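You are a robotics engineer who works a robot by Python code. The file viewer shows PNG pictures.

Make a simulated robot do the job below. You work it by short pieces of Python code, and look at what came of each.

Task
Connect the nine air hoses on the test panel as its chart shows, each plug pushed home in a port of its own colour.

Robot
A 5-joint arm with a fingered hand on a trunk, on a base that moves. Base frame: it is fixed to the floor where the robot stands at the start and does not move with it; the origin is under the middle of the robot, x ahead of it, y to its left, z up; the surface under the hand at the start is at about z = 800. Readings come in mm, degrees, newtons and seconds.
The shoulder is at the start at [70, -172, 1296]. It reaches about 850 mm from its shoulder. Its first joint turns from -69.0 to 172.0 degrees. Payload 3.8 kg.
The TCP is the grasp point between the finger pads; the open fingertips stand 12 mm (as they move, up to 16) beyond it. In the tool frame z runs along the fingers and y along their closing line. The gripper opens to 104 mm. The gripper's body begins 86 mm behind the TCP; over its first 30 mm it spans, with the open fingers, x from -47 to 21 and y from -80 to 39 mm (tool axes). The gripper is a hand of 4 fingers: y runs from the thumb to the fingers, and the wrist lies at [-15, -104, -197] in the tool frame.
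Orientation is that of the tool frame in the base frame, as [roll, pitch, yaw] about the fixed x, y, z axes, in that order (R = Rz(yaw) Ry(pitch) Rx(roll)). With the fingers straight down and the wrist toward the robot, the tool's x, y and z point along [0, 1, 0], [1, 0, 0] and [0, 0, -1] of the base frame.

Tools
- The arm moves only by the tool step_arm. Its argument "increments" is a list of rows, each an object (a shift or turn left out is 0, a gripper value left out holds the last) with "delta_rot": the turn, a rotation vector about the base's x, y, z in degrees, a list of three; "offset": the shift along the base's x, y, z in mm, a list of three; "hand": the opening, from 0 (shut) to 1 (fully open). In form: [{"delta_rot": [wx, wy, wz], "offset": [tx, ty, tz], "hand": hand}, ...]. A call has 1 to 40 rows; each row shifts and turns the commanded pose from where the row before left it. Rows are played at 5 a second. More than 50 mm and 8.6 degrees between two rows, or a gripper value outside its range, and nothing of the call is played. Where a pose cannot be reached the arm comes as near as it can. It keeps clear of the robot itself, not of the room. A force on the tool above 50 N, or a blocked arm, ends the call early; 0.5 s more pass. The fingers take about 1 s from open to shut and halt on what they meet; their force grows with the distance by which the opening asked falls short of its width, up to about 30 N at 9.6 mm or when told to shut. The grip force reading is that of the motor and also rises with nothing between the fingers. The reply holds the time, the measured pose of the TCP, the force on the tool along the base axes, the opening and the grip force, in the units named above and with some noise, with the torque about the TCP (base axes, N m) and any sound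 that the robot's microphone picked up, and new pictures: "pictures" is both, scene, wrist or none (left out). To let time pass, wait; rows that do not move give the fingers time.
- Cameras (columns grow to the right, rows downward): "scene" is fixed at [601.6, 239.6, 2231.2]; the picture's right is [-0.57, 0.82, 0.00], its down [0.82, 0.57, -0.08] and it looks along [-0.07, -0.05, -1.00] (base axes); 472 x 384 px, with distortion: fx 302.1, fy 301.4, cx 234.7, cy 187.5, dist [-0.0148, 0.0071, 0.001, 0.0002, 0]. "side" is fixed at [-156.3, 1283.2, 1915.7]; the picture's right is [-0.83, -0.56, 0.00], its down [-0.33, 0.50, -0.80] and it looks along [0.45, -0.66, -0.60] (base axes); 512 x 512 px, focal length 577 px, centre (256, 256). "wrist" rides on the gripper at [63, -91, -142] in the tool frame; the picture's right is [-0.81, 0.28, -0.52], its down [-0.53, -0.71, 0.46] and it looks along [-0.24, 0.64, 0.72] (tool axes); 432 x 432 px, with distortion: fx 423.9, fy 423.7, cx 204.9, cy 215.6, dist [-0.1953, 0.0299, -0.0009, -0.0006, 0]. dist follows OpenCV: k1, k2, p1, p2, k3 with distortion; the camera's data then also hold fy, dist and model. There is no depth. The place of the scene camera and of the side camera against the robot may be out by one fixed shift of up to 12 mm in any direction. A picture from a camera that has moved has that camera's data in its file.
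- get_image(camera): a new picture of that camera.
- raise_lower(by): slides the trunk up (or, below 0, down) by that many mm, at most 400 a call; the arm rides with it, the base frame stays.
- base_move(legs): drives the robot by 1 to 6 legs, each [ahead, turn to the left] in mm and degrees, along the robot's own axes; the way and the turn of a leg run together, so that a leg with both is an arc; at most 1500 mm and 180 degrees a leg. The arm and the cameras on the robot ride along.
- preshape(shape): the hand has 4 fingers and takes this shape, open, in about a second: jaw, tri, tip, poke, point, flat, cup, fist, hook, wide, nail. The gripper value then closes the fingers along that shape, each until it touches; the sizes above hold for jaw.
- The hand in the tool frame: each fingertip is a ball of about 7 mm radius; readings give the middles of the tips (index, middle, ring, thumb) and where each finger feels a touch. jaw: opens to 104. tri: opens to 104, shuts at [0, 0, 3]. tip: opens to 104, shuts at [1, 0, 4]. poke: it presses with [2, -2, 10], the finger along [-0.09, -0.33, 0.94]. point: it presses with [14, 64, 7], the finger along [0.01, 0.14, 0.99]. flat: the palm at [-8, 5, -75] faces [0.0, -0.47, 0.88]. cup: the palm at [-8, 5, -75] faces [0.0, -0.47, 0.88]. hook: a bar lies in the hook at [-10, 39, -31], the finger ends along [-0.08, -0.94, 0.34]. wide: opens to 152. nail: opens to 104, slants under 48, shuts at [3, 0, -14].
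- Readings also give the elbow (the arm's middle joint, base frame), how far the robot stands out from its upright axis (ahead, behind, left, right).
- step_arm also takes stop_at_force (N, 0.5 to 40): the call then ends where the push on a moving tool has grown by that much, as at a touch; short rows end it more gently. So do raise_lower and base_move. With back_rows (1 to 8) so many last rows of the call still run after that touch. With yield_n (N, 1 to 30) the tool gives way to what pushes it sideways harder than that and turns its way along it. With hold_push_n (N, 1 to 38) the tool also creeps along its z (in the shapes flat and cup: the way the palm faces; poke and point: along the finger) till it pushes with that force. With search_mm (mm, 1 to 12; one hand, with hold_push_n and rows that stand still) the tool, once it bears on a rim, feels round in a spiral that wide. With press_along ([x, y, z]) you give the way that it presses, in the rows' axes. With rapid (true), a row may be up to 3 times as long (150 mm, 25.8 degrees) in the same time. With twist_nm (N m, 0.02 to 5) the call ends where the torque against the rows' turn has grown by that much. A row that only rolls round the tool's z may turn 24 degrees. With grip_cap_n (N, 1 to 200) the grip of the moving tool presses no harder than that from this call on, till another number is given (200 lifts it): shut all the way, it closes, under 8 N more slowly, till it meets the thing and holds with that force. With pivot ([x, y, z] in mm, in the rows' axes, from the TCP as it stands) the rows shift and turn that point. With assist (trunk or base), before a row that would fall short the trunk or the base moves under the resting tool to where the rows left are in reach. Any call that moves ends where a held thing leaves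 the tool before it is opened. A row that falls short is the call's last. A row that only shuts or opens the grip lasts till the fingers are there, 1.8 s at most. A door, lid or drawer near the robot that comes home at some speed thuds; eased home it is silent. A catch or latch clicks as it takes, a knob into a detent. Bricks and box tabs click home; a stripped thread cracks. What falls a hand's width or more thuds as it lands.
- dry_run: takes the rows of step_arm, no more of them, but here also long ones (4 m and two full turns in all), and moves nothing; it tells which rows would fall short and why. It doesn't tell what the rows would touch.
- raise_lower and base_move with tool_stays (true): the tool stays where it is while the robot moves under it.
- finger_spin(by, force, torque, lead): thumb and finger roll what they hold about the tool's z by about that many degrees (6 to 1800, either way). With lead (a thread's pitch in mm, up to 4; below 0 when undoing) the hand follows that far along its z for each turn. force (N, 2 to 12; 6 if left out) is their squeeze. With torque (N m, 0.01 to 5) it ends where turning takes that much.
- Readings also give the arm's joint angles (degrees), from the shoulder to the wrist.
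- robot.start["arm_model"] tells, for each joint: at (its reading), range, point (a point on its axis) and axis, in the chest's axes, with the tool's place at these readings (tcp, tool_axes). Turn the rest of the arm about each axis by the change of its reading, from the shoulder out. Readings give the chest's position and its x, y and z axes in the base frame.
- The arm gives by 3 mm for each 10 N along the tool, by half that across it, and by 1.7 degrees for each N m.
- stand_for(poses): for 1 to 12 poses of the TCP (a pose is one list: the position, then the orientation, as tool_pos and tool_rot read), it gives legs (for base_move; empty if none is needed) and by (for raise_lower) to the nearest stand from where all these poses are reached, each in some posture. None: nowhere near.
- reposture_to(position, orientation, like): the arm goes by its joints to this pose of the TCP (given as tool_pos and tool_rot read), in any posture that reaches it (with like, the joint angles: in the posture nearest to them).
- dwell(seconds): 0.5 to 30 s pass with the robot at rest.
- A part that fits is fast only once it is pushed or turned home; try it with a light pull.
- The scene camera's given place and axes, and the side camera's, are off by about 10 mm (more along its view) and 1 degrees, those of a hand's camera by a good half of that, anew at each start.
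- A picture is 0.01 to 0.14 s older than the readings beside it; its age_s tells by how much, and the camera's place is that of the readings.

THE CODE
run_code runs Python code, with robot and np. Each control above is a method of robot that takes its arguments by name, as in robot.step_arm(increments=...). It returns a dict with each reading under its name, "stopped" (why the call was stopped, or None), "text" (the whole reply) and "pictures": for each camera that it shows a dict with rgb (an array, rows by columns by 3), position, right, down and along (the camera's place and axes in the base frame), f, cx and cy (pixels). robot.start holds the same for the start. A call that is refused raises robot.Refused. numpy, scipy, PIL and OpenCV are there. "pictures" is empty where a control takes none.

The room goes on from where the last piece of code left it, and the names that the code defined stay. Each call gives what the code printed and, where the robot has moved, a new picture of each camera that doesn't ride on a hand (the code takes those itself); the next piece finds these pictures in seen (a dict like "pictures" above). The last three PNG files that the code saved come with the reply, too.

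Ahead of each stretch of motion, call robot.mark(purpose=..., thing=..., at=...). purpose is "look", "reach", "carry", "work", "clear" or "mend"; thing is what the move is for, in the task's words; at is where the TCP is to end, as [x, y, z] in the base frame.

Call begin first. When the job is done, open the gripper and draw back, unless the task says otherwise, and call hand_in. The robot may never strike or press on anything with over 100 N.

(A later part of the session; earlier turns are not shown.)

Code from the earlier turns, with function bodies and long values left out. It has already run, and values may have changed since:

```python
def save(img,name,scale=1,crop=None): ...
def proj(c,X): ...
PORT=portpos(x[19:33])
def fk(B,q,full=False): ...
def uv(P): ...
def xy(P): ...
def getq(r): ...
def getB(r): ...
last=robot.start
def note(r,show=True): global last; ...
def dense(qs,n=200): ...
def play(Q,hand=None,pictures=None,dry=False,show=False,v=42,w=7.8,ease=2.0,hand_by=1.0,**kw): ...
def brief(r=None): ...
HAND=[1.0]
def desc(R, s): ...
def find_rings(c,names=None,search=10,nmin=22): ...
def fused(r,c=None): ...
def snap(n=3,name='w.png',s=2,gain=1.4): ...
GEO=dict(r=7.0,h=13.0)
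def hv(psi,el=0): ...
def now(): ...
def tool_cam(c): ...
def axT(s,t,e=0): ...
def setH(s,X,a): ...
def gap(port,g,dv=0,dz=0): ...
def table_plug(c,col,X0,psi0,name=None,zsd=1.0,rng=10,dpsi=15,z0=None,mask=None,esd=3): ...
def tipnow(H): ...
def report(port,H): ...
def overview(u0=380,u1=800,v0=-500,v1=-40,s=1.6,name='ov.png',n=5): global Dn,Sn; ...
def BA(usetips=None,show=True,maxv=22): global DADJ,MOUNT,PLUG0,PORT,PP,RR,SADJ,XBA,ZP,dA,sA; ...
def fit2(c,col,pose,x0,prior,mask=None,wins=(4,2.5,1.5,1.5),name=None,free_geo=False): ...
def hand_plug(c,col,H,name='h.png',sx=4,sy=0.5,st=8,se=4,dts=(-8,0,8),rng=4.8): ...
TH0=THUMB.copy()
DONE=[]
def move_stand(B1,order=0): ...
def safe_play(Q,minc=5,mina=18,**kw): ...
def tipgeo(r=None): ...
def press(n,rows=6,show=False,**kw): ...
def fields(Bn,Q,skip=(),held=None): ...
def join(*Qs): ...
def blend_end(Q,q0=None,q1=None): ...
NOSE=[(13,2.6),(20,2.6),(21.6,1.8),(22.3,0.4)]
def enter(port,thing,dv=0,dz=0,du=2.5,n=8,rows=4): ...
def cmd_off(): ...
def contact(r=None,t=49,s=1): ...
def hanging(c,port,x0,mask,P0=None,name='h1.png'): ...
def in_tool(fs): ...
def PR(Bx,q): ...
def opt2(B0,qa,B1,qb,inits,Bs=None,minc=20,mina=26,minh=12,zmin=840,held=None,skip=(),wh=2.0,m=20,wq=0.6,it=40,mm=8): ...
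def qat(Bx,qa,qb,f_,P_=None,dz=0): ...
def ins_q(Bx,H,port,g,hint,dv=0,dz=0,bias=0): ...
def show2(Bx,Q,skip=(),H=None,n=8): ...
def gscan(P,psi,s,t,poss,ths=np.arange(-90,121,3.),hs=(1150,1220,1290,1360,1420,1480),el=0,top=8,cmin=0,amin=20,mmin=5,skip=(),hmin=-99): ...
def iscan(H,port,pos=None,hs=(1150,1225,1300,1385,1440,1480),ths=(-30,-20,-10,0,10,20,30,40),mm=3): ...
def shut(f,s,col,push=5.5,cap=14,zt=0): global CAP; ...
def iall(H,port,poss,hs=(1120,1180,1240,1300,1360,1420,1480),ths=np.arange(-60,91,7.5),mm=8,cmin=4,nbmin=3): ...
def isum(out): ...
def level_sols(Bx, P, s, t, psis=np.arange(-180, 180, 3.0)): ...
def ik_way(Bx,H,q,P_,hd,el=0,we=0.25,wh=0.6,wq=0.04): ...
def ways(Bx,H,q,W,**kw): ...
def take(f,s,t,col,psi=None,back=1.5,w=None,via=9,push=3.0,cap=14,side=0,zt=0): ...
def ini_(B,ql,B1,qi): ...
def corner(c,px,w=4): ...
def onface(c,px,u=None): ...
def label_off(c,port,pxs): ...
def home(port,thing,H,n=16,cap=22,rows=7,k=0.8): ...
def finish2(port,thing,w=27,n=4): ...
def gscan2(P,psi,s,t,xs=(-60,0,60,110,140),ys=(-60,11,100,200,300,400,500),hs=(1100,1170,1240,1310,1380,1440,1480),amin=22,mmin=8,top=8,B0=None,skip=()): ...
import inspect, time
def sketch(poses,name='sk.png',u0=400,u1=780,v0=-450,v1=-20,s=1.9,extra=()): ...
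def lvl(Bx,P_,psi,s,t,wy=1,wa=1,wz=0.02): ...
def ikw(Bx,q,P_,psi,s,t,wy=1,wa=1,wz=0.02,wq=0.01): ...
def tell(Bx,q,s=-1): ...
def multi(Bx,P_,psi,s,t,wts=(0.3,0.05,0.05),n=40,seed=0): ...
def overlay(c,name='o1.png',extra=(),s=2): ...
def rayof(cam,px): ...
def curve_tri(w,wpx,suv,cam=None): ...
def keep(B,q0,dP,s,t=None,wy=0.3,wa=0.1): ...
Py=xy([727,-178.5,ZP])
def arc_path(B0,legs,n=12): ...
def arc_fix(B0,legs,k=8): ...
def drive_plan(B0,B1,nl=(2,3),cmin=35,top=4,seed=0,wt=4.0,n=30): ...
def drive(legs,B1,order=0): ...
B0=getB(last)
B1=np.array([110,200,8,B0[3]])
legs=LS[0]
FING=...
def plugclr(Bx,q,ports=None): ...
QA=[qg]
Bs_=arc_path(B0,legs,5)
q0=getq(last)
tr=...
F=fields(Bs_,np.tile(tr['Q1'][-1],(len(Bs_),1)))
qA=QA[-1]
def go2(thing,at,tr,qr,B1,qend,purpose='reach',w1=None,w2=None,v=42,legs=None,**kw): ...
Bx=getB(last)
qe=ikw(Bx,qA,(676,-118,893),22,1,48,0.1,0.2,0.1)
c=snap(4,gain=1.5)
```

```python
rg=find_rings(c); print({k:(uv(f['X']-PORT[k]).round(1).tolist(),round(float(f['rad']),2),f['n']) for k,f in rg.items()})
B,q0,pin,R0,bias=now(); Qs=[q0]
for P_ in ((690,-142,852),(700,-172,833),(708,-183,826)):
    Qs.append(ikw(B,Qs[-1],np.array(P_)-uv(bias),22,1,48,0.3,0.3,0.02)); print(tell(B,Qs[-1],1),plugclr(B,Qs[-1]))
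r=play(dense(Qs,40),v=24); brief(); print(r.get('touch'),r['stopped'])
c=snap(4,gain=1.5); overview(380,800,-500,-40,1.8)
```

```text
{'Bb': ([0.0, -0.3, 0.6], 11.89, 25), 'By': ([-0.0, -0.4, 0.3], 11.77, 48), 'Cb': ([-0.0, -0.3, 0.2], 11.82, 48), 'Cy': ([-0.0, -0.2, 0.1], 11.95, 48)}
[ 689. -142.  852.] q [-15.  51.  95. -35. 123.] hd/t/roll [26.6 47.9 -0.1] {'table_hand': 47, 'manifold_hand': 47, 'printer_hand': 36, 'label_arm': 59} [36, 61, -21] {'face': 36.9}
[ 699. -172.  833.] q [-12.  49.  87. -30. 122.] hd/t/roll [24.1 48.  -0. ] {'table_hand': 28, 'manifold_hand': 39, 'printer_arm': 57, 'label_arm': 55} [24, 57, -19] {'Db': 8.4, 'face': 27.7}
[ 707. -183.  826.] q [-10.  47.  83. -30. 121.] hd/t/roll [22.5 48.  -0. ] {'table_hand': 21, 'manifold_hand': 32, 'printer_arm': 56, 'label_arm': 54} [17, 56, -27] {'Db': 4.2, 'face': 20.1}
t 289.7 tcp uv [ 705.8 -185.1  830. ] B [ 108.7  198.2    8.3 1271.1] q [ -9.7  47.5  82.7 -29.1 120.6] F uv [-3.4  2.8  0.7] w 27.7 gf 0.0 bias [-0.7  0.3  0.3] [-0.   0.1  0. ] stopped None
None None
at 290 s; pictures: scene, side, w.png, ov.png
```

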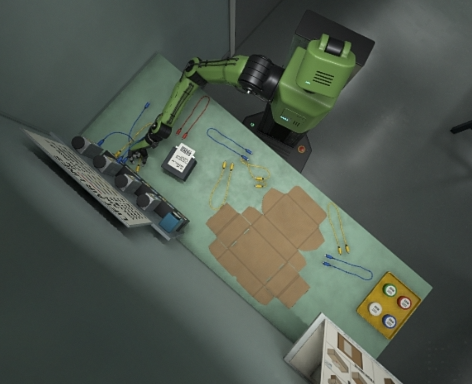

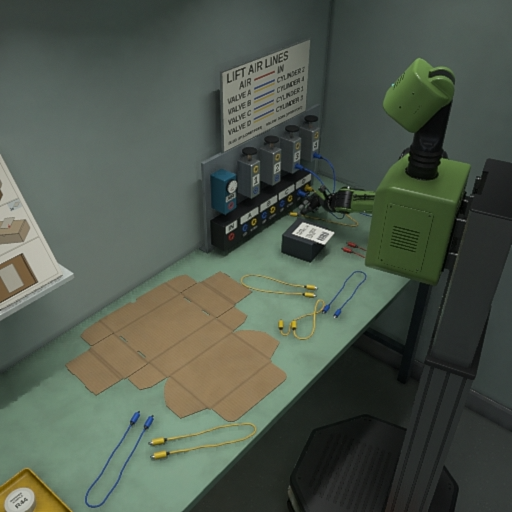

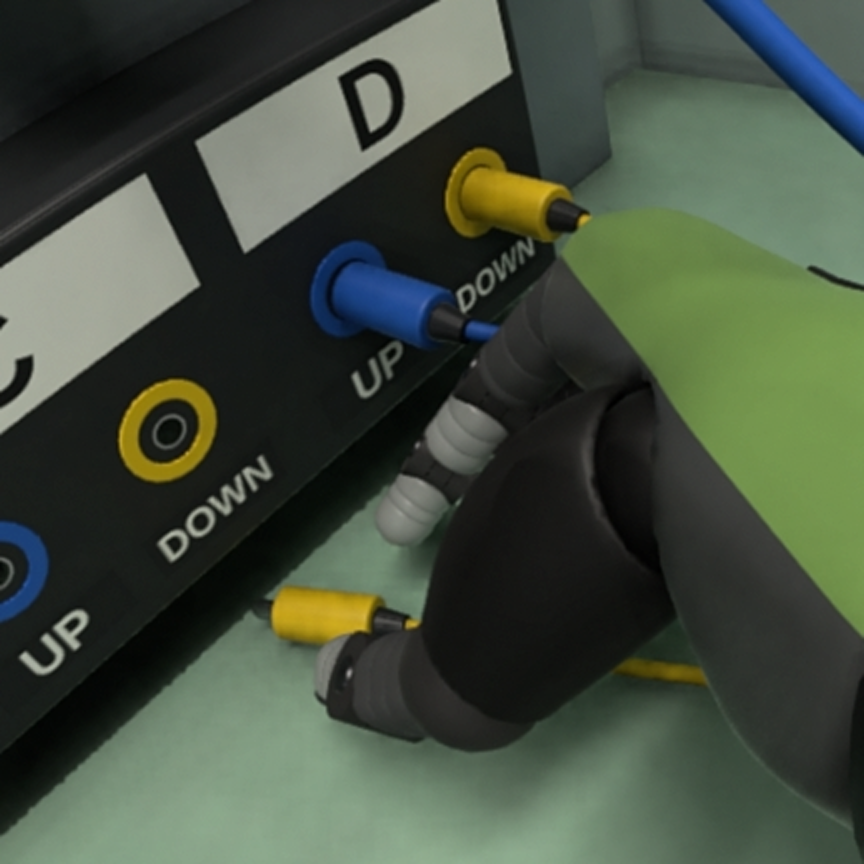

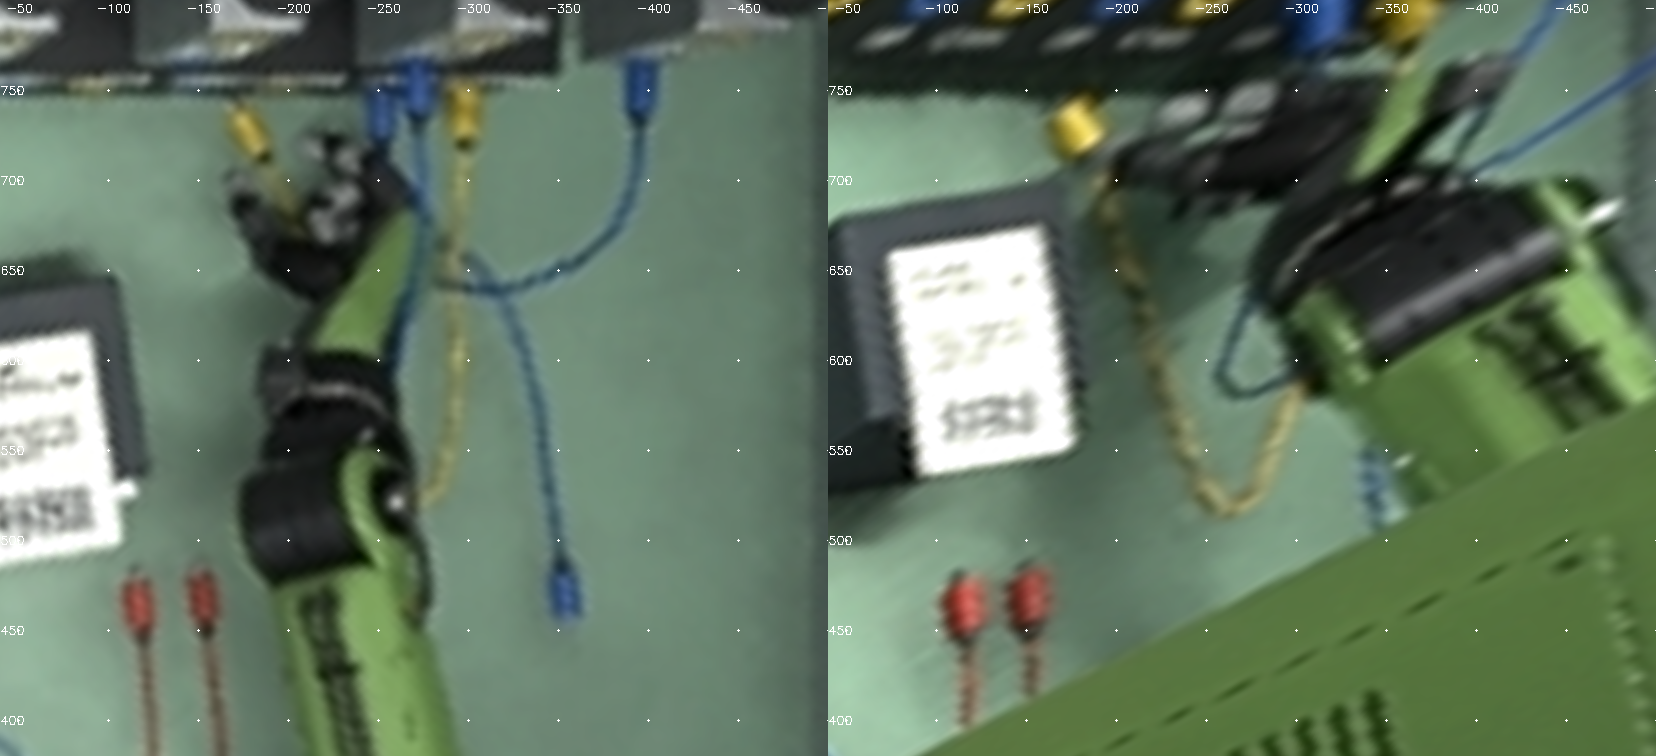

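```python
f=table_plug(c,'y',Py,21,'h1.png',mask=TH0+[-6,22],esd=1)
print(uv(f['X']).round(1),f['x'].round(1)); print(GEO,NOSE)
B,q0,pin,R0,bias=now()
for ps_,bk in ((f['x'][3],3),):
    Xg=f['X']-hv(ps_)*bk
    for dz,db in ((8,12),(3,6),(1,0)):
        q=ikw(B,q0,uv(Xg-hv(ps_)*db+[0,0,dz]),ps_,1,48.5,0.3,0.3,0.01); print(tell(B,q,1),plugclr(B,q))
```

```text
on bench [ 728.35 -176.8   807.23] [23.34  0.64] sd [0.67 0.28 0.87 0.61 0.72] 77 77 0.24
[ 728.4 -176.8  807.2] [ 707.4 -247.6  807.2   23.3    0.6]
{'r': 6.8, 'h': 13.3, 'b0': 3.9, 'b1': 2.75, 'bl': 7.8, 'hr': 1.95} [(13, 2.6), (20, 2.6), (21.6, 1.8), (22.3, 0.4)]
[ 715. -184.  815.] q [ -7.  45.  79. -27. 118.] hd/t/roll [22.6 48.5 -0. ] {'table_hand': 10, 'manifold_hand': 24, 'printer_arm': 50, 'label_arm': 48} [6, 50, -36] {'Db': 6.1, 'Dy': 27.6, 'face': 15.9}
[ 720. -181.  810.] q [ -6.  44.  77. -26. 116.] hd/t/roll [22.5 48.5 -0. ] {'table_hand': 5, 'manifold_hand': 18, 'printer_arm': 44, 'label_arm': 43} [1, 45, -42] {'Db': 5.5, 'face': 14.3}
[ 726. -178.  808.] q [ -4.  43.  76. -26. 115.] hd/t/roll [22.3 48.5 -0. ] {'table_hand': 3, 'manifold_hand': 13, 'printer_hand': 59, 'printer_arm': 40, 'label_arm': 39} [-1, 41, -43] {'Db': 2.1, 'face': 9.2}
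at 290 s; pictures: h1.png
```

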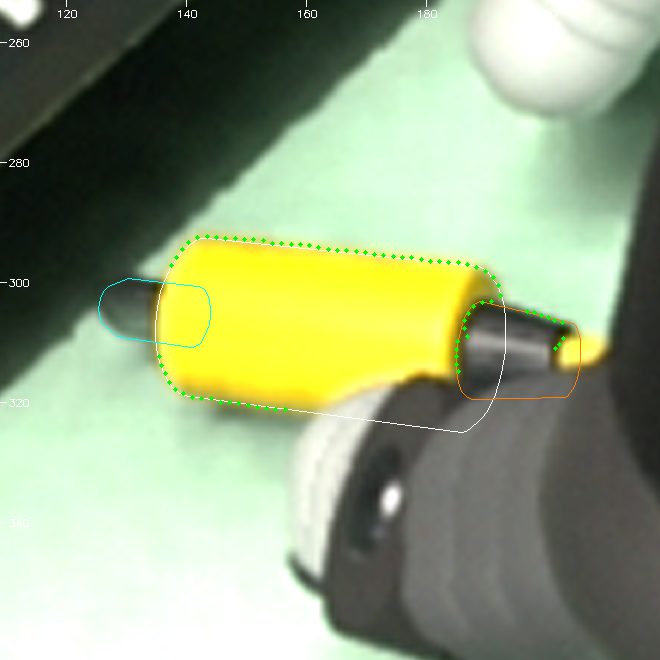

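```python
def plugclr(Bx,q,ports=None,dy=0):
    p,R=fk(Bx,q)[:2]; Fg=FING.copy(); Fg[:5,1]-=dy*np.array([1,0.9,0.7,0.5,0.3]); Fg[11:,1]+=dy*np.array([1,0.6,0.2]); X=p+Fg[:,:3]@R.T; out={}; gs=np.arange(2,34,2.)
    for k in (ports or DONE):
        pts=np.array([gap(k,g) for g in gs]); rad=np.where(gs<21,6.8,np.where(gs<27,6,3.5))
        d=np.linalg.norm(X[:,None]-pts[None],axis=2)-Fg[:,3:4]-rad
        if d.min()<30: out[k]=round(float(d.min()),1)
    U=uv(X); m=(U[:,2]+Fg[:,3]>830); out['face']=round(float((743-U[m,0]-Fg[m,3]).min()),1); return out
ps_=f['x'][3]; Xg=f['X']-hv(ps_)*5; Xg[2]=ZP
qg=ikw(B,q0,uv(Xg+[0,0,1.5]),ps_,1,48.5,0.3,0.3,0.01); print(tell(B,qg,1),plugclr(B,qg))
def inhand(p,R,s,X,a):
    Hg=setH(s,R.T@(X-p),R.T@a); Hg['X'][1]=-0.5; return Hg
p,R=fk(B,qg)[:2]; Hg=inhand(p,R,1,np.r_[f['X'][:2],ZP],hv(ps_)); print(Hg)
def cy_path(Bx,qs,H,g=3,bias=0):
    ro,qi=ins_q(Bx,H,'Cy',g,13,bias=bias); ro,qi2=ins_q(Bx,H,'Cy',g+9,13,dv=3,dz=-5,bias=bias); p0=uv(PR(Bx,qs)[0])
    q1=ikw(Bx,qs,p0+[-9,-1,6],20,1,48.5,0.2,0.3,0.05); q2=ikw(Bx,(q1+qi2)/2,p0+[-19,14,32],8,1,48.5,0.05,0.3,0.1)
    return dense([qs,q1,q2,qi2,qi],40)
Q=cy_path(B,qg,Hg)
for q in Q[::4]: p,R=fk(B,q)[:2]; print(tell(B,q,1),plugclr(B,q,dy=7),'nose',uv(p+R@(Hg['X']+Hg['a']*22.3)).round(0))
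```

```text
[ 724. -179.  808.] q [ -5.  43.  76. -26. 115.] hd/t/roll [22.4 48.5 -0. ] {'table_hand': 3, 'manifold_hand': 15, 'printer_arm': 41, 'label_arm': 40} [-1, 42, -43] {'Db': 4.2, 'face': 10.9}
{'s': 1, 'X': array([ 2.69, -0.5 ,  8.24]), 'a': array([ 0.66, -0.02,  0.75]), 't': np.float64(48.49420721188519), 'e': np.float64(-0.9815336022130916)}
[ 724. -179.  808.] q [ -5.  43.  76. -26. 115.] hd/t/roll [22.4 48.5 -0. ] {'table_hand': 3, 'manifold_hand': 15, 'printer_arm': 41, 'label_arm': 40} [-1, 42, -43] {'Db': 4.2, 'face': 13.2} nose [ 748. -166.  807.]
[ 715. -183.  811.] q [ -7.  44.  78. -27. 117.] hd/t/roll [22.6 48.   0.1] {'table_hand': 6, 'manifold_hand': 23, 'printer_arm': 46, 'label_arm': 45} [2, 47, -39] {'Db': 8.1, 'face': 18.5} nose [ 739. -169.  809.]
[ 716. -175.  820.] q [ -7.  45.  81. -28. 119.] hd/t/roll [22.  49.3 -1. ] {'table_hand': 13, 'manifold_hand': 23, 'printer_hand': 59, 'printer_arm': 45, 'label_arm': 44} [10, 46, -41] {'Db': 3.5, 'face': 18.1} nose [ 740. -161.  819.]
[ 716. -167.  828.] q [ -8.  45.  84. -33. 122.] hd/t/roll [19.6 49.9 -2.9] {'table_hand': 21, 'manifold_hand': 24, 'printer_hand': 53, 'printer_arm': 45, 'label_arm': 43} [11, 45, -37] {'Db': 5.4, 'face': 14.7} nose [ 741. -155.  827.]
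[ 713. -164.  835.] q [ -8.  45.  87. -39. 125.] hd/t/roll [15.7 49.6 -4.9] {'table_hand': 27, 'manifold_hand': 29, 'printer_hand': 48, 'printer_arm': 47, 'label_arm': 45} [15, 47, -27] {'Db': 10.7, 'face': 18.5} nose [ 738. -153.  834.]
[ 708. -164.  839.] q [ -8.  45.  90. -46. 129.] hd/t/roll [11.2 48.8 -6.8] {'table_hand': 31, 'manifold_hand': 36, 'printer_hand': 45, 'printer_arm': 51, 'label_arm': 50} [22, 52, -15] {'Db': 15.7, 'face': 24.7} nose [ 734. -155.  838.]
[ 702. -167.  842.] q [ -8.  45.  92. -52. 132.] hd/t/roll [ 6.4 47.9 -8.5] {'table_hand': 34, 'manifold_hand': 44, 'printer_hand': 45, 'printer_arm': 55, 'label_arm': 55} [29, 57, -9] {'Db': 21.1, 'face': 31.4} nose [ 729. -160.  840.]
[ 699. -171.  848.] q [ -6.  44.  94. -59. 136.] hd/t/roll [  0.3  47.4 -10.5] {'table_hand': 39, 'manifold_hand': 51, 'printer_hand': 46} [34, 65, -11] {'Db': 23.0, 'face': 36.0} nose [ 726. -167.  846.]
[ 700. -172.  857.] q [ -5.  44.  96. -65. 139.] hd/t/roll [ -5.   47.5 -12.4] {'table_hand': 48, 'manifold_hand': 53, 'printer_hand': 49} [35, 76, -11] {'Db': 24.5, 'face': 36.5} nose [ 727. -170.  855.]
[ 707. -169.  868.] q [ -3.  43.  96. -67. 140.] hd/t/roll [ -6.6  48.4 -13.4] {'table_hand': 57, 'manifold_hand': 47, 'printer_hand': 53} [28, 85, -7] {'Db': 23.4, 'face': 29.3} nose [ 734. -169.  867.]
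at 290 s; pictures: none, as the robot has not moved
```

```python
def cy_path(Bx,qs,H,g=3,bias=0):
    ro,qi=ins_q(Bx,H,'Cy',g,13,bias=bias); p0=uv(PR(Bx,qs)[0]); p1=uv(PR(Bx,qi)[0])
    return dense([qs,qat(Bx,qs,qi,0.12,p0+[-10,-2,6]),qat(Bx,qs,qi,0.5,(p0+p1)/2+[-15,4,-2]),qat(Bx,qs,qi,0.9,p1+[-9,1.5,-7]),qi],40)
Q=cy_path(B,qg,Hg)
for q in Q[::4]: p,R=fk(B,q)[:2]; print(uv(PR(B,q)[0]).round(0),desc(R,1),plugclr(B,q,dy=7),'nose',uv(p+R@(Hg['X']+Hg['a']*22.3)).round(0))
Qs=[q0]+[ikw(B,qg,uv(Xg-hv(ps_)*db+[0,0,dz]-bias),ps_,1,48.5,0.3,0.3,0.01) for dz,db in ((11,14),(5.5,6),(3.6,0))]
r=play(dense(Qs,30),v=10,ease=1); brief(); print(r.get('touch'),r['stopped'],'pinch',uv(now()[2]+now()[4]).round(1))
c=snap(3,gain=1.5)
```

```text
[ 724. -179.  808.] [22.4 48.5 -0. ] {'Db': 4.2, 'face': 13.2} nose [ 748. -166.  807.]
[ 717. -182.  811.] [20.8 48.3 -1.1] {'Db': 8.8, 'face': 20.8} nose [ 741. -169.  809.]
[ 714. -181.  816.] [18.8 48.4 -2.5] {'Db': 9.4, 'face': 21.7} nose [ 738. -168.  814.]
[ 712. -177.  823.] [16.2 48.7 -4. ] {'Db': 9.4, 'face': 19.4} nose [ 737. -166.  822.]
[ 710. -173.  831.] [13.1 48.7 -5.6] {'Db': 10.1, 'face': 22.7} nose [ 735. -164.  830.]
[ 706. -172.  837.] [ 9.6 48.4 -7.1] {'Db': 14.7, 'face': 27.4} nose [ 732. -164.  835.]
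[ 702. -172.  842.] [ 5.6 48.  -8.6] {'Db': 18.3, 'face': 31.7} nose [ 729. -165.  841.]
[ 702. -171.  853.] [  1.1  48.2 -10.3] {'Db': 19.3, 'face': 32.4} nose [ 729. -167.  851.]
[ 704. -171.  862.] [ -2.7  48.3 -11.6] {'Db': 20.9, 'face': 31.1} nose [ 732. -168.  861.]
[ 709. -172.  868.] [ -5.1  48.1 -12.2] {'Db': 20.1, 'face': 27.5} nose [ 736. -171.  866.]
t 291.1 tcp uv [ 722.9 -185.9  812.6] B [ 108.4  197.9    8.3 1271.1] q [ -4.2  43.3  76.2 -27.2 115.4] F uv [-6.2  1.7 -0.3] w 28.0 gf 0.1 bias [ 0.2 -0.7 -0.2] [-0.  -0.1 -0.1] stopped None
None None pinch [ 725.4 -184.3  810.7]
at 291 s; pictures: scene, side, w.png
```

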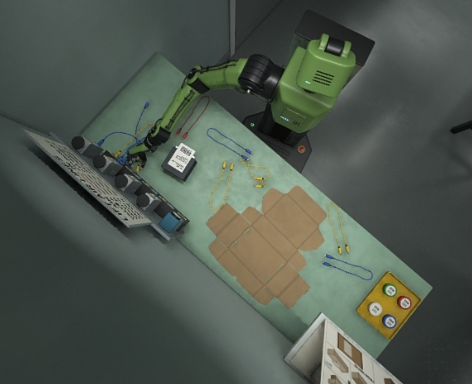

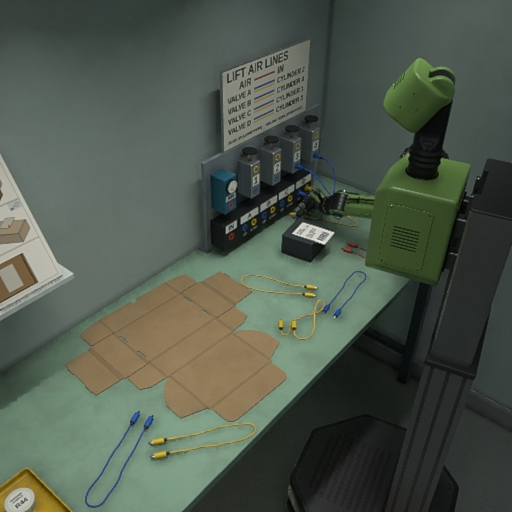

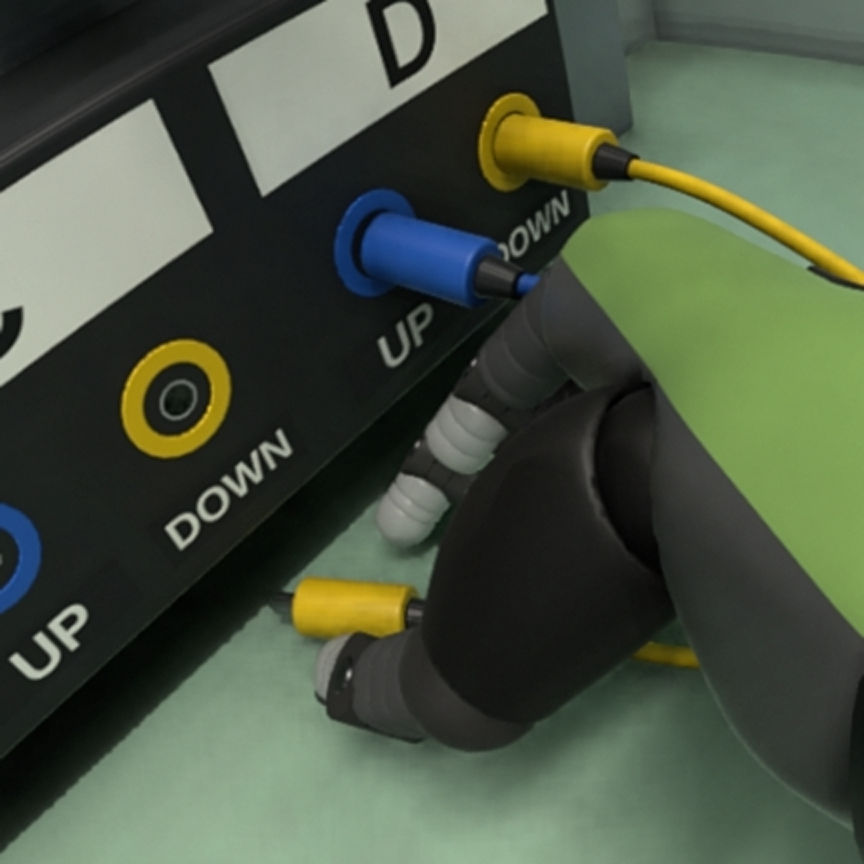

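```python
B,q0,pin,R0,bias=now(); print(cmd_off().round(1))
qt=ikw(B,qg,uv(Xg-hv(ps_)*1+hv(ps_+90)*1.0+[0,0,1.6]-bias),ps_,1,48.5,0.3,0.3,0.01); print(q0,qt.round(1))
r=play(dense([q0,qt],20),v=3,ease=0.5); brief(); print(r.get('touch'),r['stopped'],'pinch',uv(now()[2]+now()[4]).round(1),'want',uv(Xg).round(1))
c=snap(3,gain=1.5)
```

```text
[-1.3  5.6 -1.5]
[ -4.2  43.3  76.2 -27.2 115.4] [ -4.8  43.1  76.6 -26.2 115.3]
t 292.5 tcp uv [ 720.2 -176.3  812.2] B [ 108.9  198.3    8.4 1271.8] q [ -5.   43.   77.  -26.1 115.3] F uv [ 1.8 -0.3  4.6] w 27.3 gf 0.0 bias [-0.3 -0.6  0.1] [ 0.1 -0.1 -0.1] stopped None
[[-4.8, 23.0, 11.9], None, None, [-4.7, -22.0, 11.4]] None pinch [ 722.9 -174.7  810.2] want [ 724.  -179.2  806.9]
at 292 s; pictures: scene, side, w.png
```

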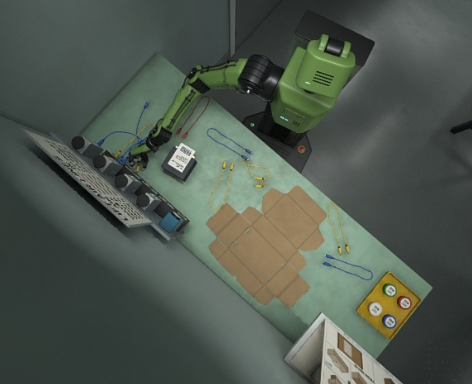

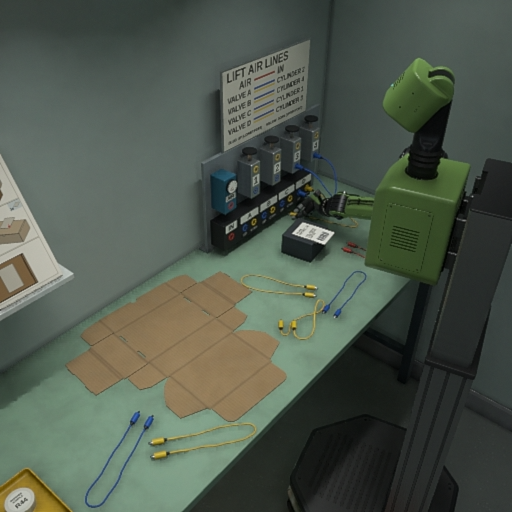

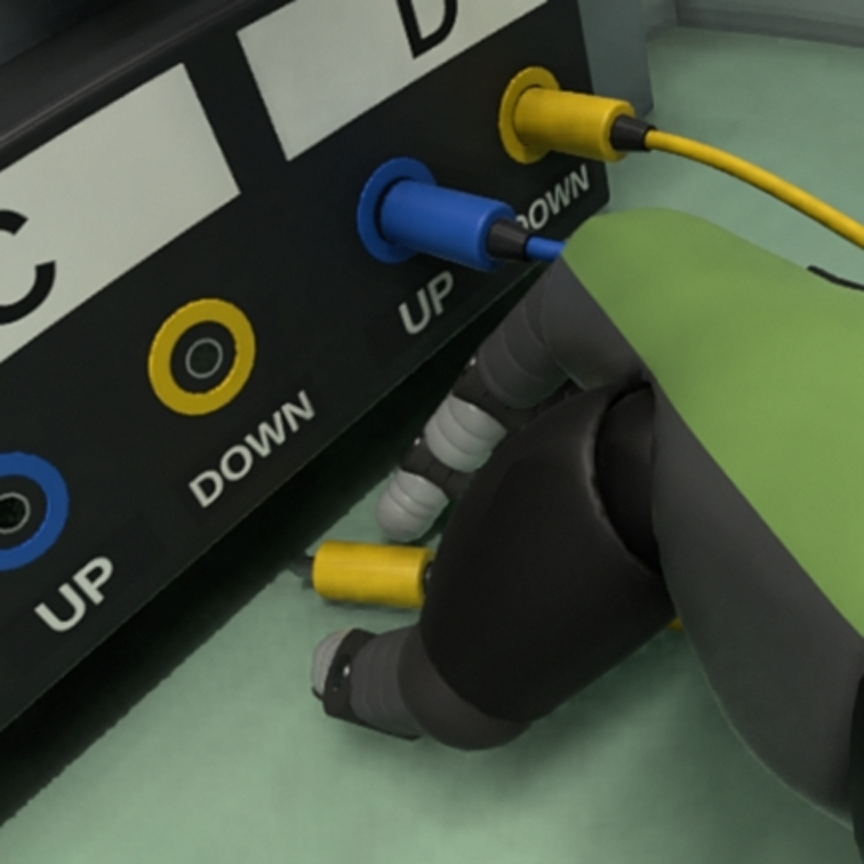

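```python
B,q0,pin,R0,bias=now(); p,R=fused(last); Hg=inhand(p,R,1,np.r_[f['X'][:2],ZP+0.5],hv(ps_)); Hg=setH(1,Hg['X'],axT(1,Hg['t'],0)); print(Hg,cmd_off().round(1))
t0=time.time(); Q=cy_path(B,q0,Hg); print('path',time.time()-t0)
t0=time.time(); Hx=hand_plug(c,'y',Hg,'h1.png',sx=2,st=6,se=3,dts=(0,),rng=2.4); print('fit',time.time()-t0)
t0=time.time(); rg=find_rings(c); print('rings',time.time()-t0,{k:(uv(f_['X']-PORT[k]).round(1).tolist(),f_['n']) for k,f_ in rg.items()})
t0=time.time(); play(Q,v=26,dry=True); print('dry',time.time()-t0)
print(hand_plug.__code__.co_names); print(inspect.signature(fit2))
```

```text
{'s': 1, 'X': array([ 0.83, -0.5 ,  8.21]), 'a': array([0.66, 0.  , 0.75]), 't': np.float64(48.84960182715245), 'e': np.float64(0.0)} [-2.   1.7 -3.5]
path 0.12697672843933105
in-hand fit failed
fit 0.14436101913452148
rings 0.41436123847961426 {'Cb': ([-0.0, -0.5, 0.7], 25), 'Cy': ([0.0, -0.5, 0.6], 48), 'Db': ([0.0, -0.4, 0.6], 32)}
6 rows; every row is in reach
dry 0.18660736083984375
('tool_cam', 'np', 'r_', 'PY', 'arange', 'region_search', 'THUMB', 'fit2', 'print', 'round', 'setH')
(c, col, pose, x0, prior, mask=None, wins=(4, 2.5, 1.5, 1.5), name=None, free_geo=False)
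at 292 s; pictures: scene, side
```

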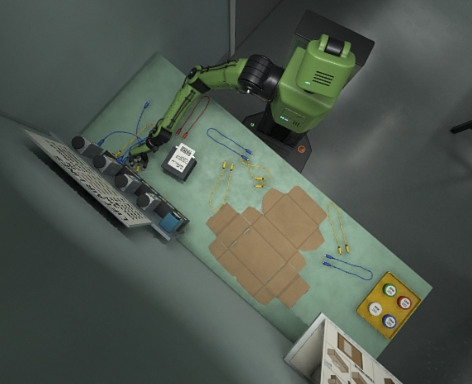

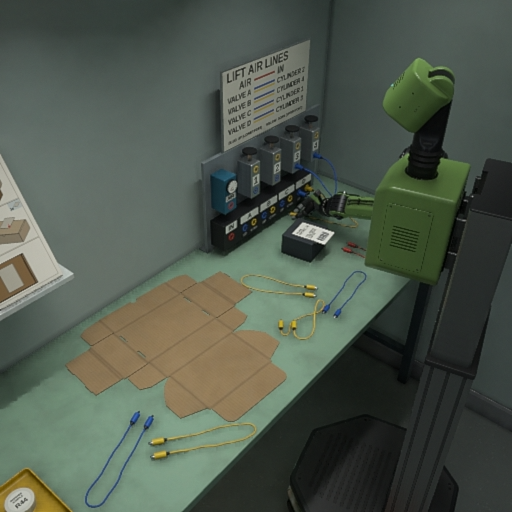

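```python
Q=cy_path(B,q0,Hg,g=3.5,bias=np.array([0,0,-2.0])); RO=xy([0,-0.5,0.6])
r=note(robot.step_arm(increments=[{'hand':0.0},{}],hold_push_n=5,press_along=[0,0,-1],grip_cap_n=200),False); HAND[0]=0
ft=np.array(r['fingertips']); D=np.linalg.norm(ft[0]-ft[3]); print('shut',r['time_s'],r['grasp_force'],D,ft[0],ft[3],r.get('touch'),r['ft_force'])
if r['grasp_force']<20 or D>25.5:
    r=note(robot.step_arm(increments=[{}],hold_push_n=4.5,press_along=[0,0,-1]),False); ft=np.array(r['fingertips']); D=np.linalg.norm(ft[0]-ft[3]); print('shut',r['time_s'],r['grasp_force'],D,r.get('touch'))
assert 18<D<25.8
robot.mark(purpose='carry',thing='free plug of the yellow hose, rested in a port mouth for a deeper grip',at=[float(x) for x in gap('Cy',18).round(0)]); CAP=9
r=play(Q,v=22,ease=1.5,grip_cap_n=9); brief(); contact(t=Hg['t'],s=1)
tc=r.get('touch'); assert tc and tc[0] and tc[3] and not r['stopped']
c=snap(2,gain=1.5); wt=tool_cam(c); ti,th=tipgeo(); sh=proj(wt,th)-proj(wt,np.array([0.3,-12,3.3])); THUMB=TH0+np.clip(sh,-10,6)+[0,-1]; PY=0.7*(tc[0][1]+tc[3][1])/2
H=hand_plug(c,'y',Hg,'h1.png',sx=2.5,sy=0.6,st=6,se=4,dts=(-6,0,6),rng=2.4); THUMB=TH0
H=H or Hg; T,a=tipnow(H); e=uv(T-PORT['Cy']-RO); report('Cy',H)
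if np.abs(e[1:]).max()<5:
    r=enter('Cy','free plug of the yellow hose, rested in a port mouth for a deeper grip',-e[1],-e[2],du=min(-e[0],3),n=4.5,rows=3); contact(t=H['t'],s=1); report('Cy',H)
c2=snap(2,gain=1.5,name='o1.png')
```

```text
shut 293.4 5.1 26.02575647315559 [-0.2 12.2  4. ] [  2.  -13.7   2.7] [[-3.9, 13.3, 10.5], None, None, [-2.8, -12.2, 8.2]] [0.2, -1.6, 6.1]
shut 294.1 29.8 21.506510642128816 [[0.8, 6.2, 4.6], None, None, [1.3, -7.0, 2.8]]
t 295.8 tcp uv [ 710.1 -172.2  872.8] B [ 108.3  198.4    8.3 1271.2] q [ -2.1  43.8  95.1 -65.7 138.9] F uv [ 0.6  0.5 -0.6] w 8.9 gf 4.6 bias [1.2 0.4 0. ] [-0.  -0.   0.1] stopped None
t 295.8 tips [ 1.1 10.7  4.2] [ -0.1 -13.3   3.3] touch-tip (along,out,y) [(-0.3, 1.2, -5.1), (0.1, 0.8, 6.2)] touch gap [ 1.1  0.1 12.7] gf 4.6 w 8.9 F [ 0.6  0.5 -0.6]
in hand [ 1.27 -0.72  8.59 46.84 -3.05] sd [0.33 0.52 0.91 2.54 1.97] 46 46 0.35
nose-port uv [-5.5  2.3 -0.8] axis off deg [2.6 2.5]
t 297.3 tcp uv [ 717.7 -174.2  873.5] B [ 107.8  198.6    8.3 1271.2] q [ -0.4  43.3  93.5 -65.2 137.6] F uv [-2.5 -0.  -0.4] w 9.0 gf 8.6 bias [ 1.  -0.3 -1.1] [0.1 0.1 0.1] stopped None
   heard None [[0.2, 6.3, 5.1], None, None, [-0.1, -6.9, 4.0]] None
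t 297.3 tips [ 1.2 10.2  4.1] [  1.4 -13.5   3.2] touch-tip (along,out,y) [(0.0, 1.4, -3.9), (-0.4, 1.6, 6.6)] touch gap [ 1.   0.5 13.2] gf 8.6 w 9.0 F [-2.5 -0.  -0.4]
nose-port uv [2.1 0.6 0.3] axis off deg [2.6 2.6]
at 297 s; pictures: scene, side, w.png, h1.png, o1.png
```

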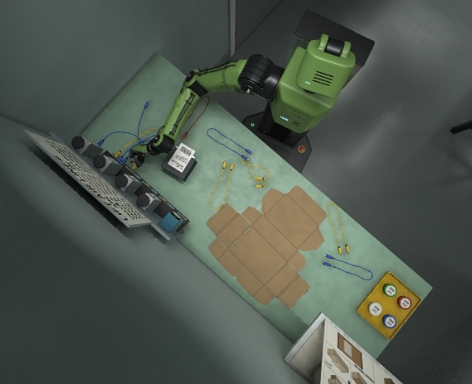

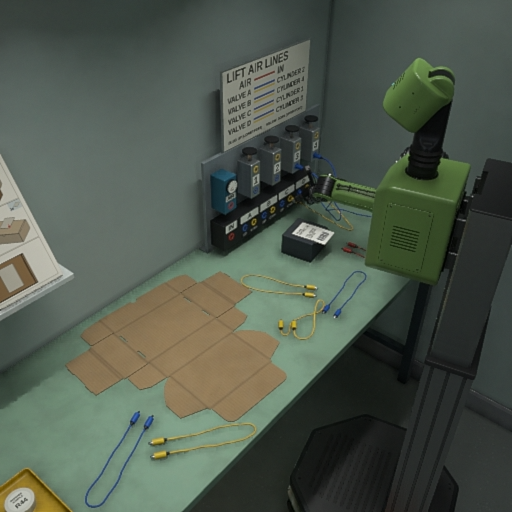

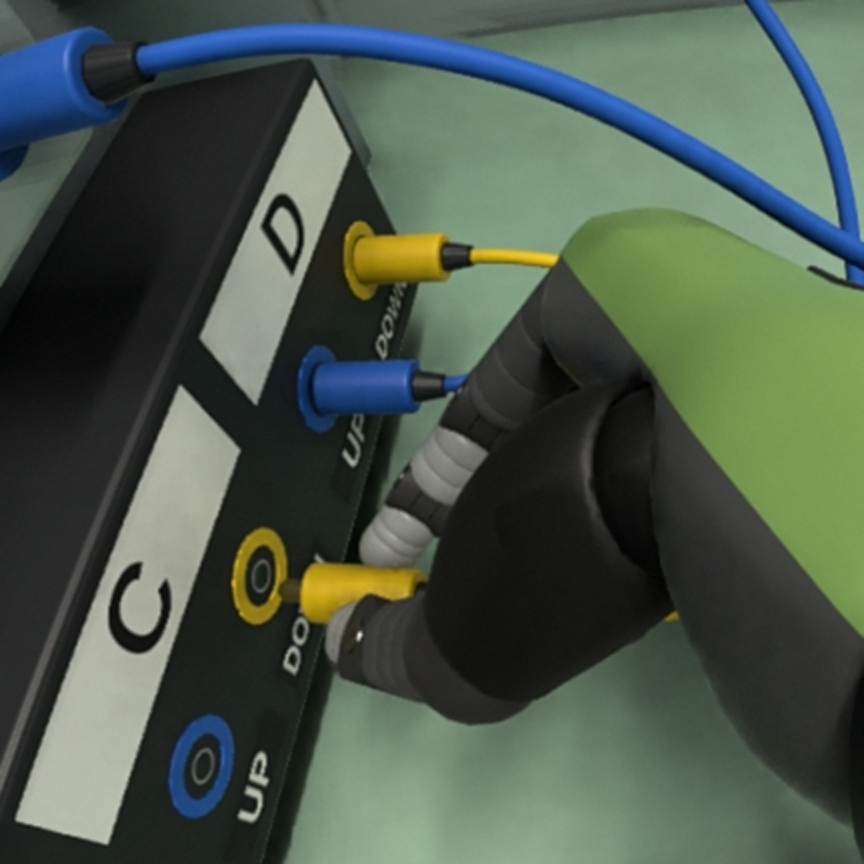

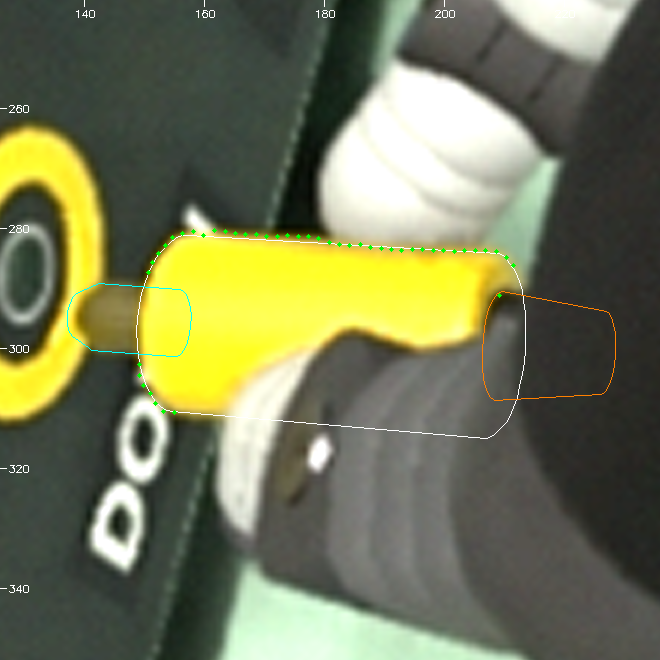

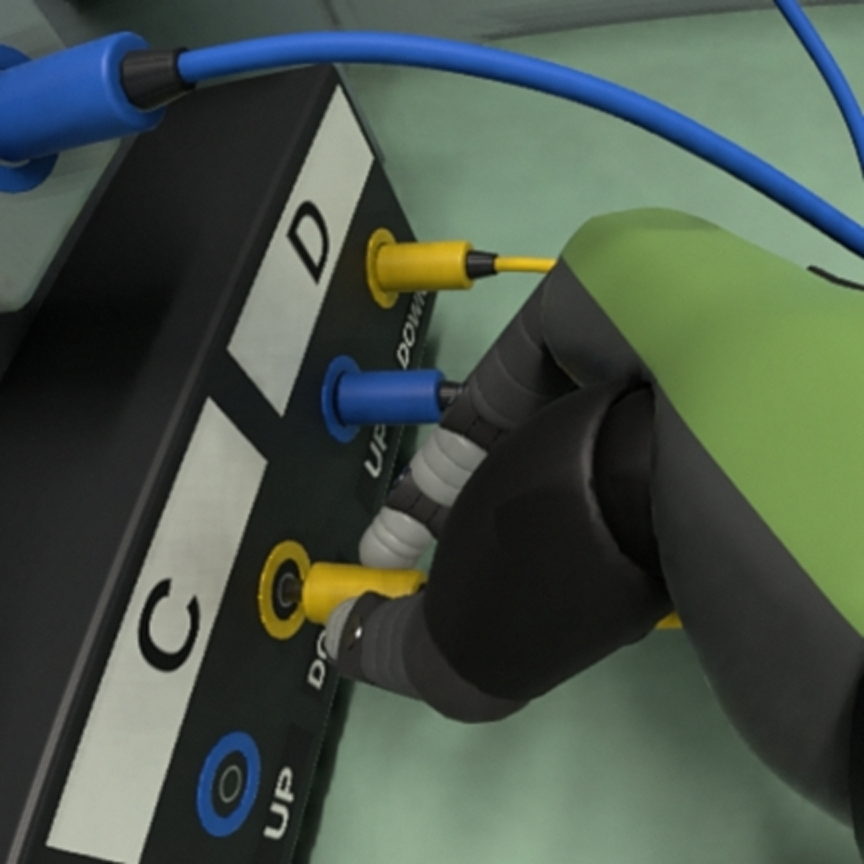

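```python
r=press(6.5,rows=3); contact(t=H['t'],s=1); T,a=tipnow(H); report('Cy',H); dep=uv(T-PORT['Cy'])[0]
c=snap(2,gain=1.5)
if dep>2.7:
    r=note(robot.step_arm(increments=[{'hand':19/104},{}],grip_cap_n=200),False); HAND[0]=19/104; brief(); c=snap(3,gain=1.5,name='o1.png')
```

```text
t 298.2 tcp uv [ 718.9 -175.9  874.1] B [ 108.3  197.7    8.3 1271.4] q [  0.   43.1  93.1 -65.2 137.3] F uv [-5.   0.3  0.1] w 8.5 gf 8.9 bias [ 0.1 -0.8 -0.3] [0.  0.  0.2] stopped None
   heard None mean [-3.85, -0.03, -0.16] [[0.1, 6.1, 5.5], None, None, [-1.3, -7.3, 3.9]]
t 298.2 tips [ 1.2 10.2  4.1] [ -0.5 -12.6   2.5] touch-tip (along,out,y) [(0.3, 1.8, -4.1), (0.5, 1.5, 5.3)] touch gap [ 2.1  0.1 13.4] gf 8.9 w 8.5 F [-5.   0.3  0.1]
nose-port uv [ 3.6 -0.9  0.7] axis off deg [2.6 2.5]
t 300.3 tcp uv [ 719.7 -173.8  873.8] B [ 109.5  198.7    8.3 1269.3] q [  0.   43.1  93.1 -65.1 137.2] F uv [-0.1 -0.   0.2] w 22.0 gf 0.0 bias [-0.4 -0.2  1.3] [0.1 0.  0. ] stopped None
at 300 s; pictures: scene, side, w.png, o1.png
```

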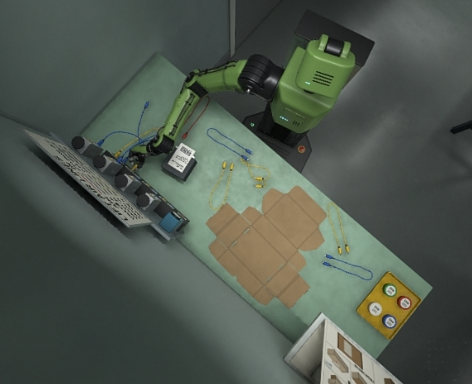

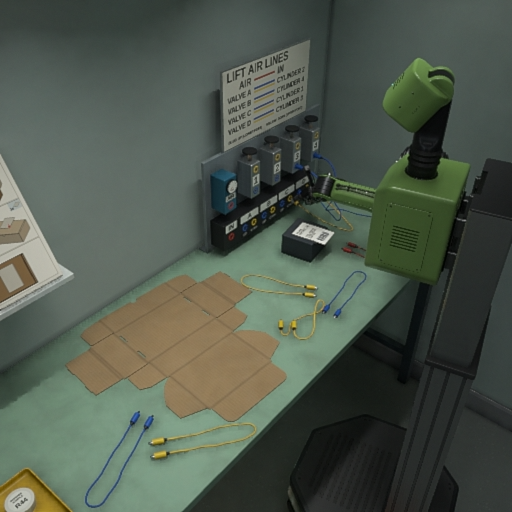

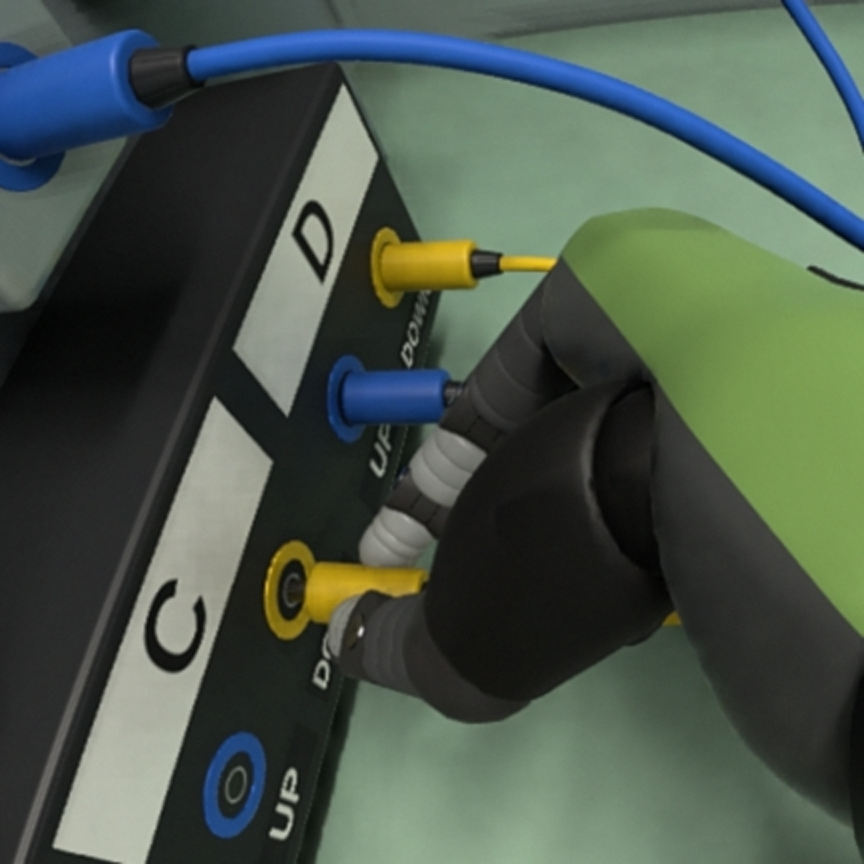

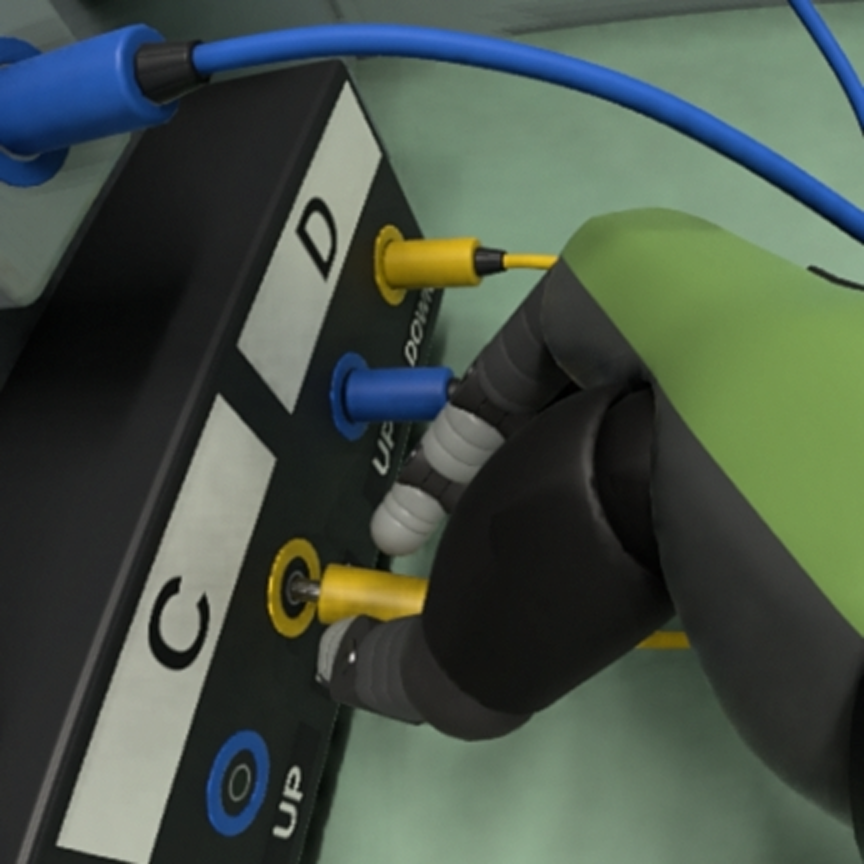

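```python
rg=find_rings(c); print({k:(uv(f_['X']-PORT[k]).round(1).tolist(),f_['n']) for k,f_ in rg.items()})
save(np.clip(c['rgb'].astype(float)*1.6,0,255).astype(np.uint8),'o2.png',8,(125,255,230,345))
```

```text
{'Cb': ([-0.0, 0.0, 0.9], 47), 'Cy': ([0.0, 0.3, 0.9], 37), 'Db': ([-0.0, 0.9, 1.4], 31)}
at 300 s; pictures: o2.png
```

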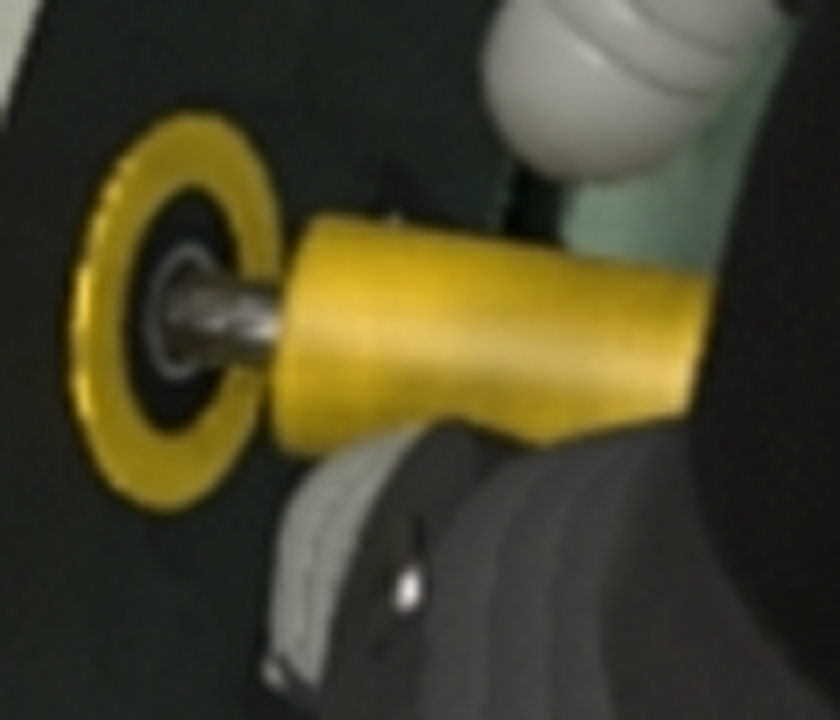

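```python
P0=rg['Cy']['X']; msk=TH0+[-4,11]
for x0 in ((0,0,0,0,15),(0,0,0,-5,8),(0.5,0,0,3,25)):
    fs=hanging(c,'Cy',x0,msk,P0=P0)
    if fs: Hh=in_tool(fs); print(round(Hh['t'],1),round(Hh['e'],1),uv(fs['X']).round(1))
print(np.array(last['fingertips']))
```

```text
Cy depth, dv, dz, angles (array([ 0. , -0. ,  0. , -2.2,  3.6]), array([ 1.7,  0.2,  0.4,  4.5, 12. ]), 29, 29, 0.29)
centre in tool [-1.4 -1.9  4.9] along -0.4 out 2.3 y at pinch -1.9
44.7 1.4 [ 722.6 -170.9  869.6]
Cy depth, dv, dz, angles (array([-0. , -0.1,  0.1, -2.9,  3.4]), array([ 1.7,  0.2,  0.4,  4.5, 12.2]), 29, 29, 0.21)
centre in tool [-1.4 -2.1  4.8] along -0.5 out 2.2 y at pinch -2.1
44.8 2.2 [ 722.5 -170.7  869.8]
Cy depth, dv, dz, angles (array([ 0. , -0.1,  0. , -2.5,  3.6]), array([ 1.7,  0.2,  0.4,  4.5, 12.3]), 29, 29, 0.26)
centre in tool [-1.4 -2.   4.8] along -0.4 out 2.3 y at pinch -2.0
44.7 1.7 [ 722.5 -170.8  869.7]
[[  0.   16.5   4.1]
 [ -7.8  -3.5 -49. ]
 [-25.   -6.6 -55.1]
 [ -0.5 -17.7   2.9]]
at 300 s; pictures: h1.png
```

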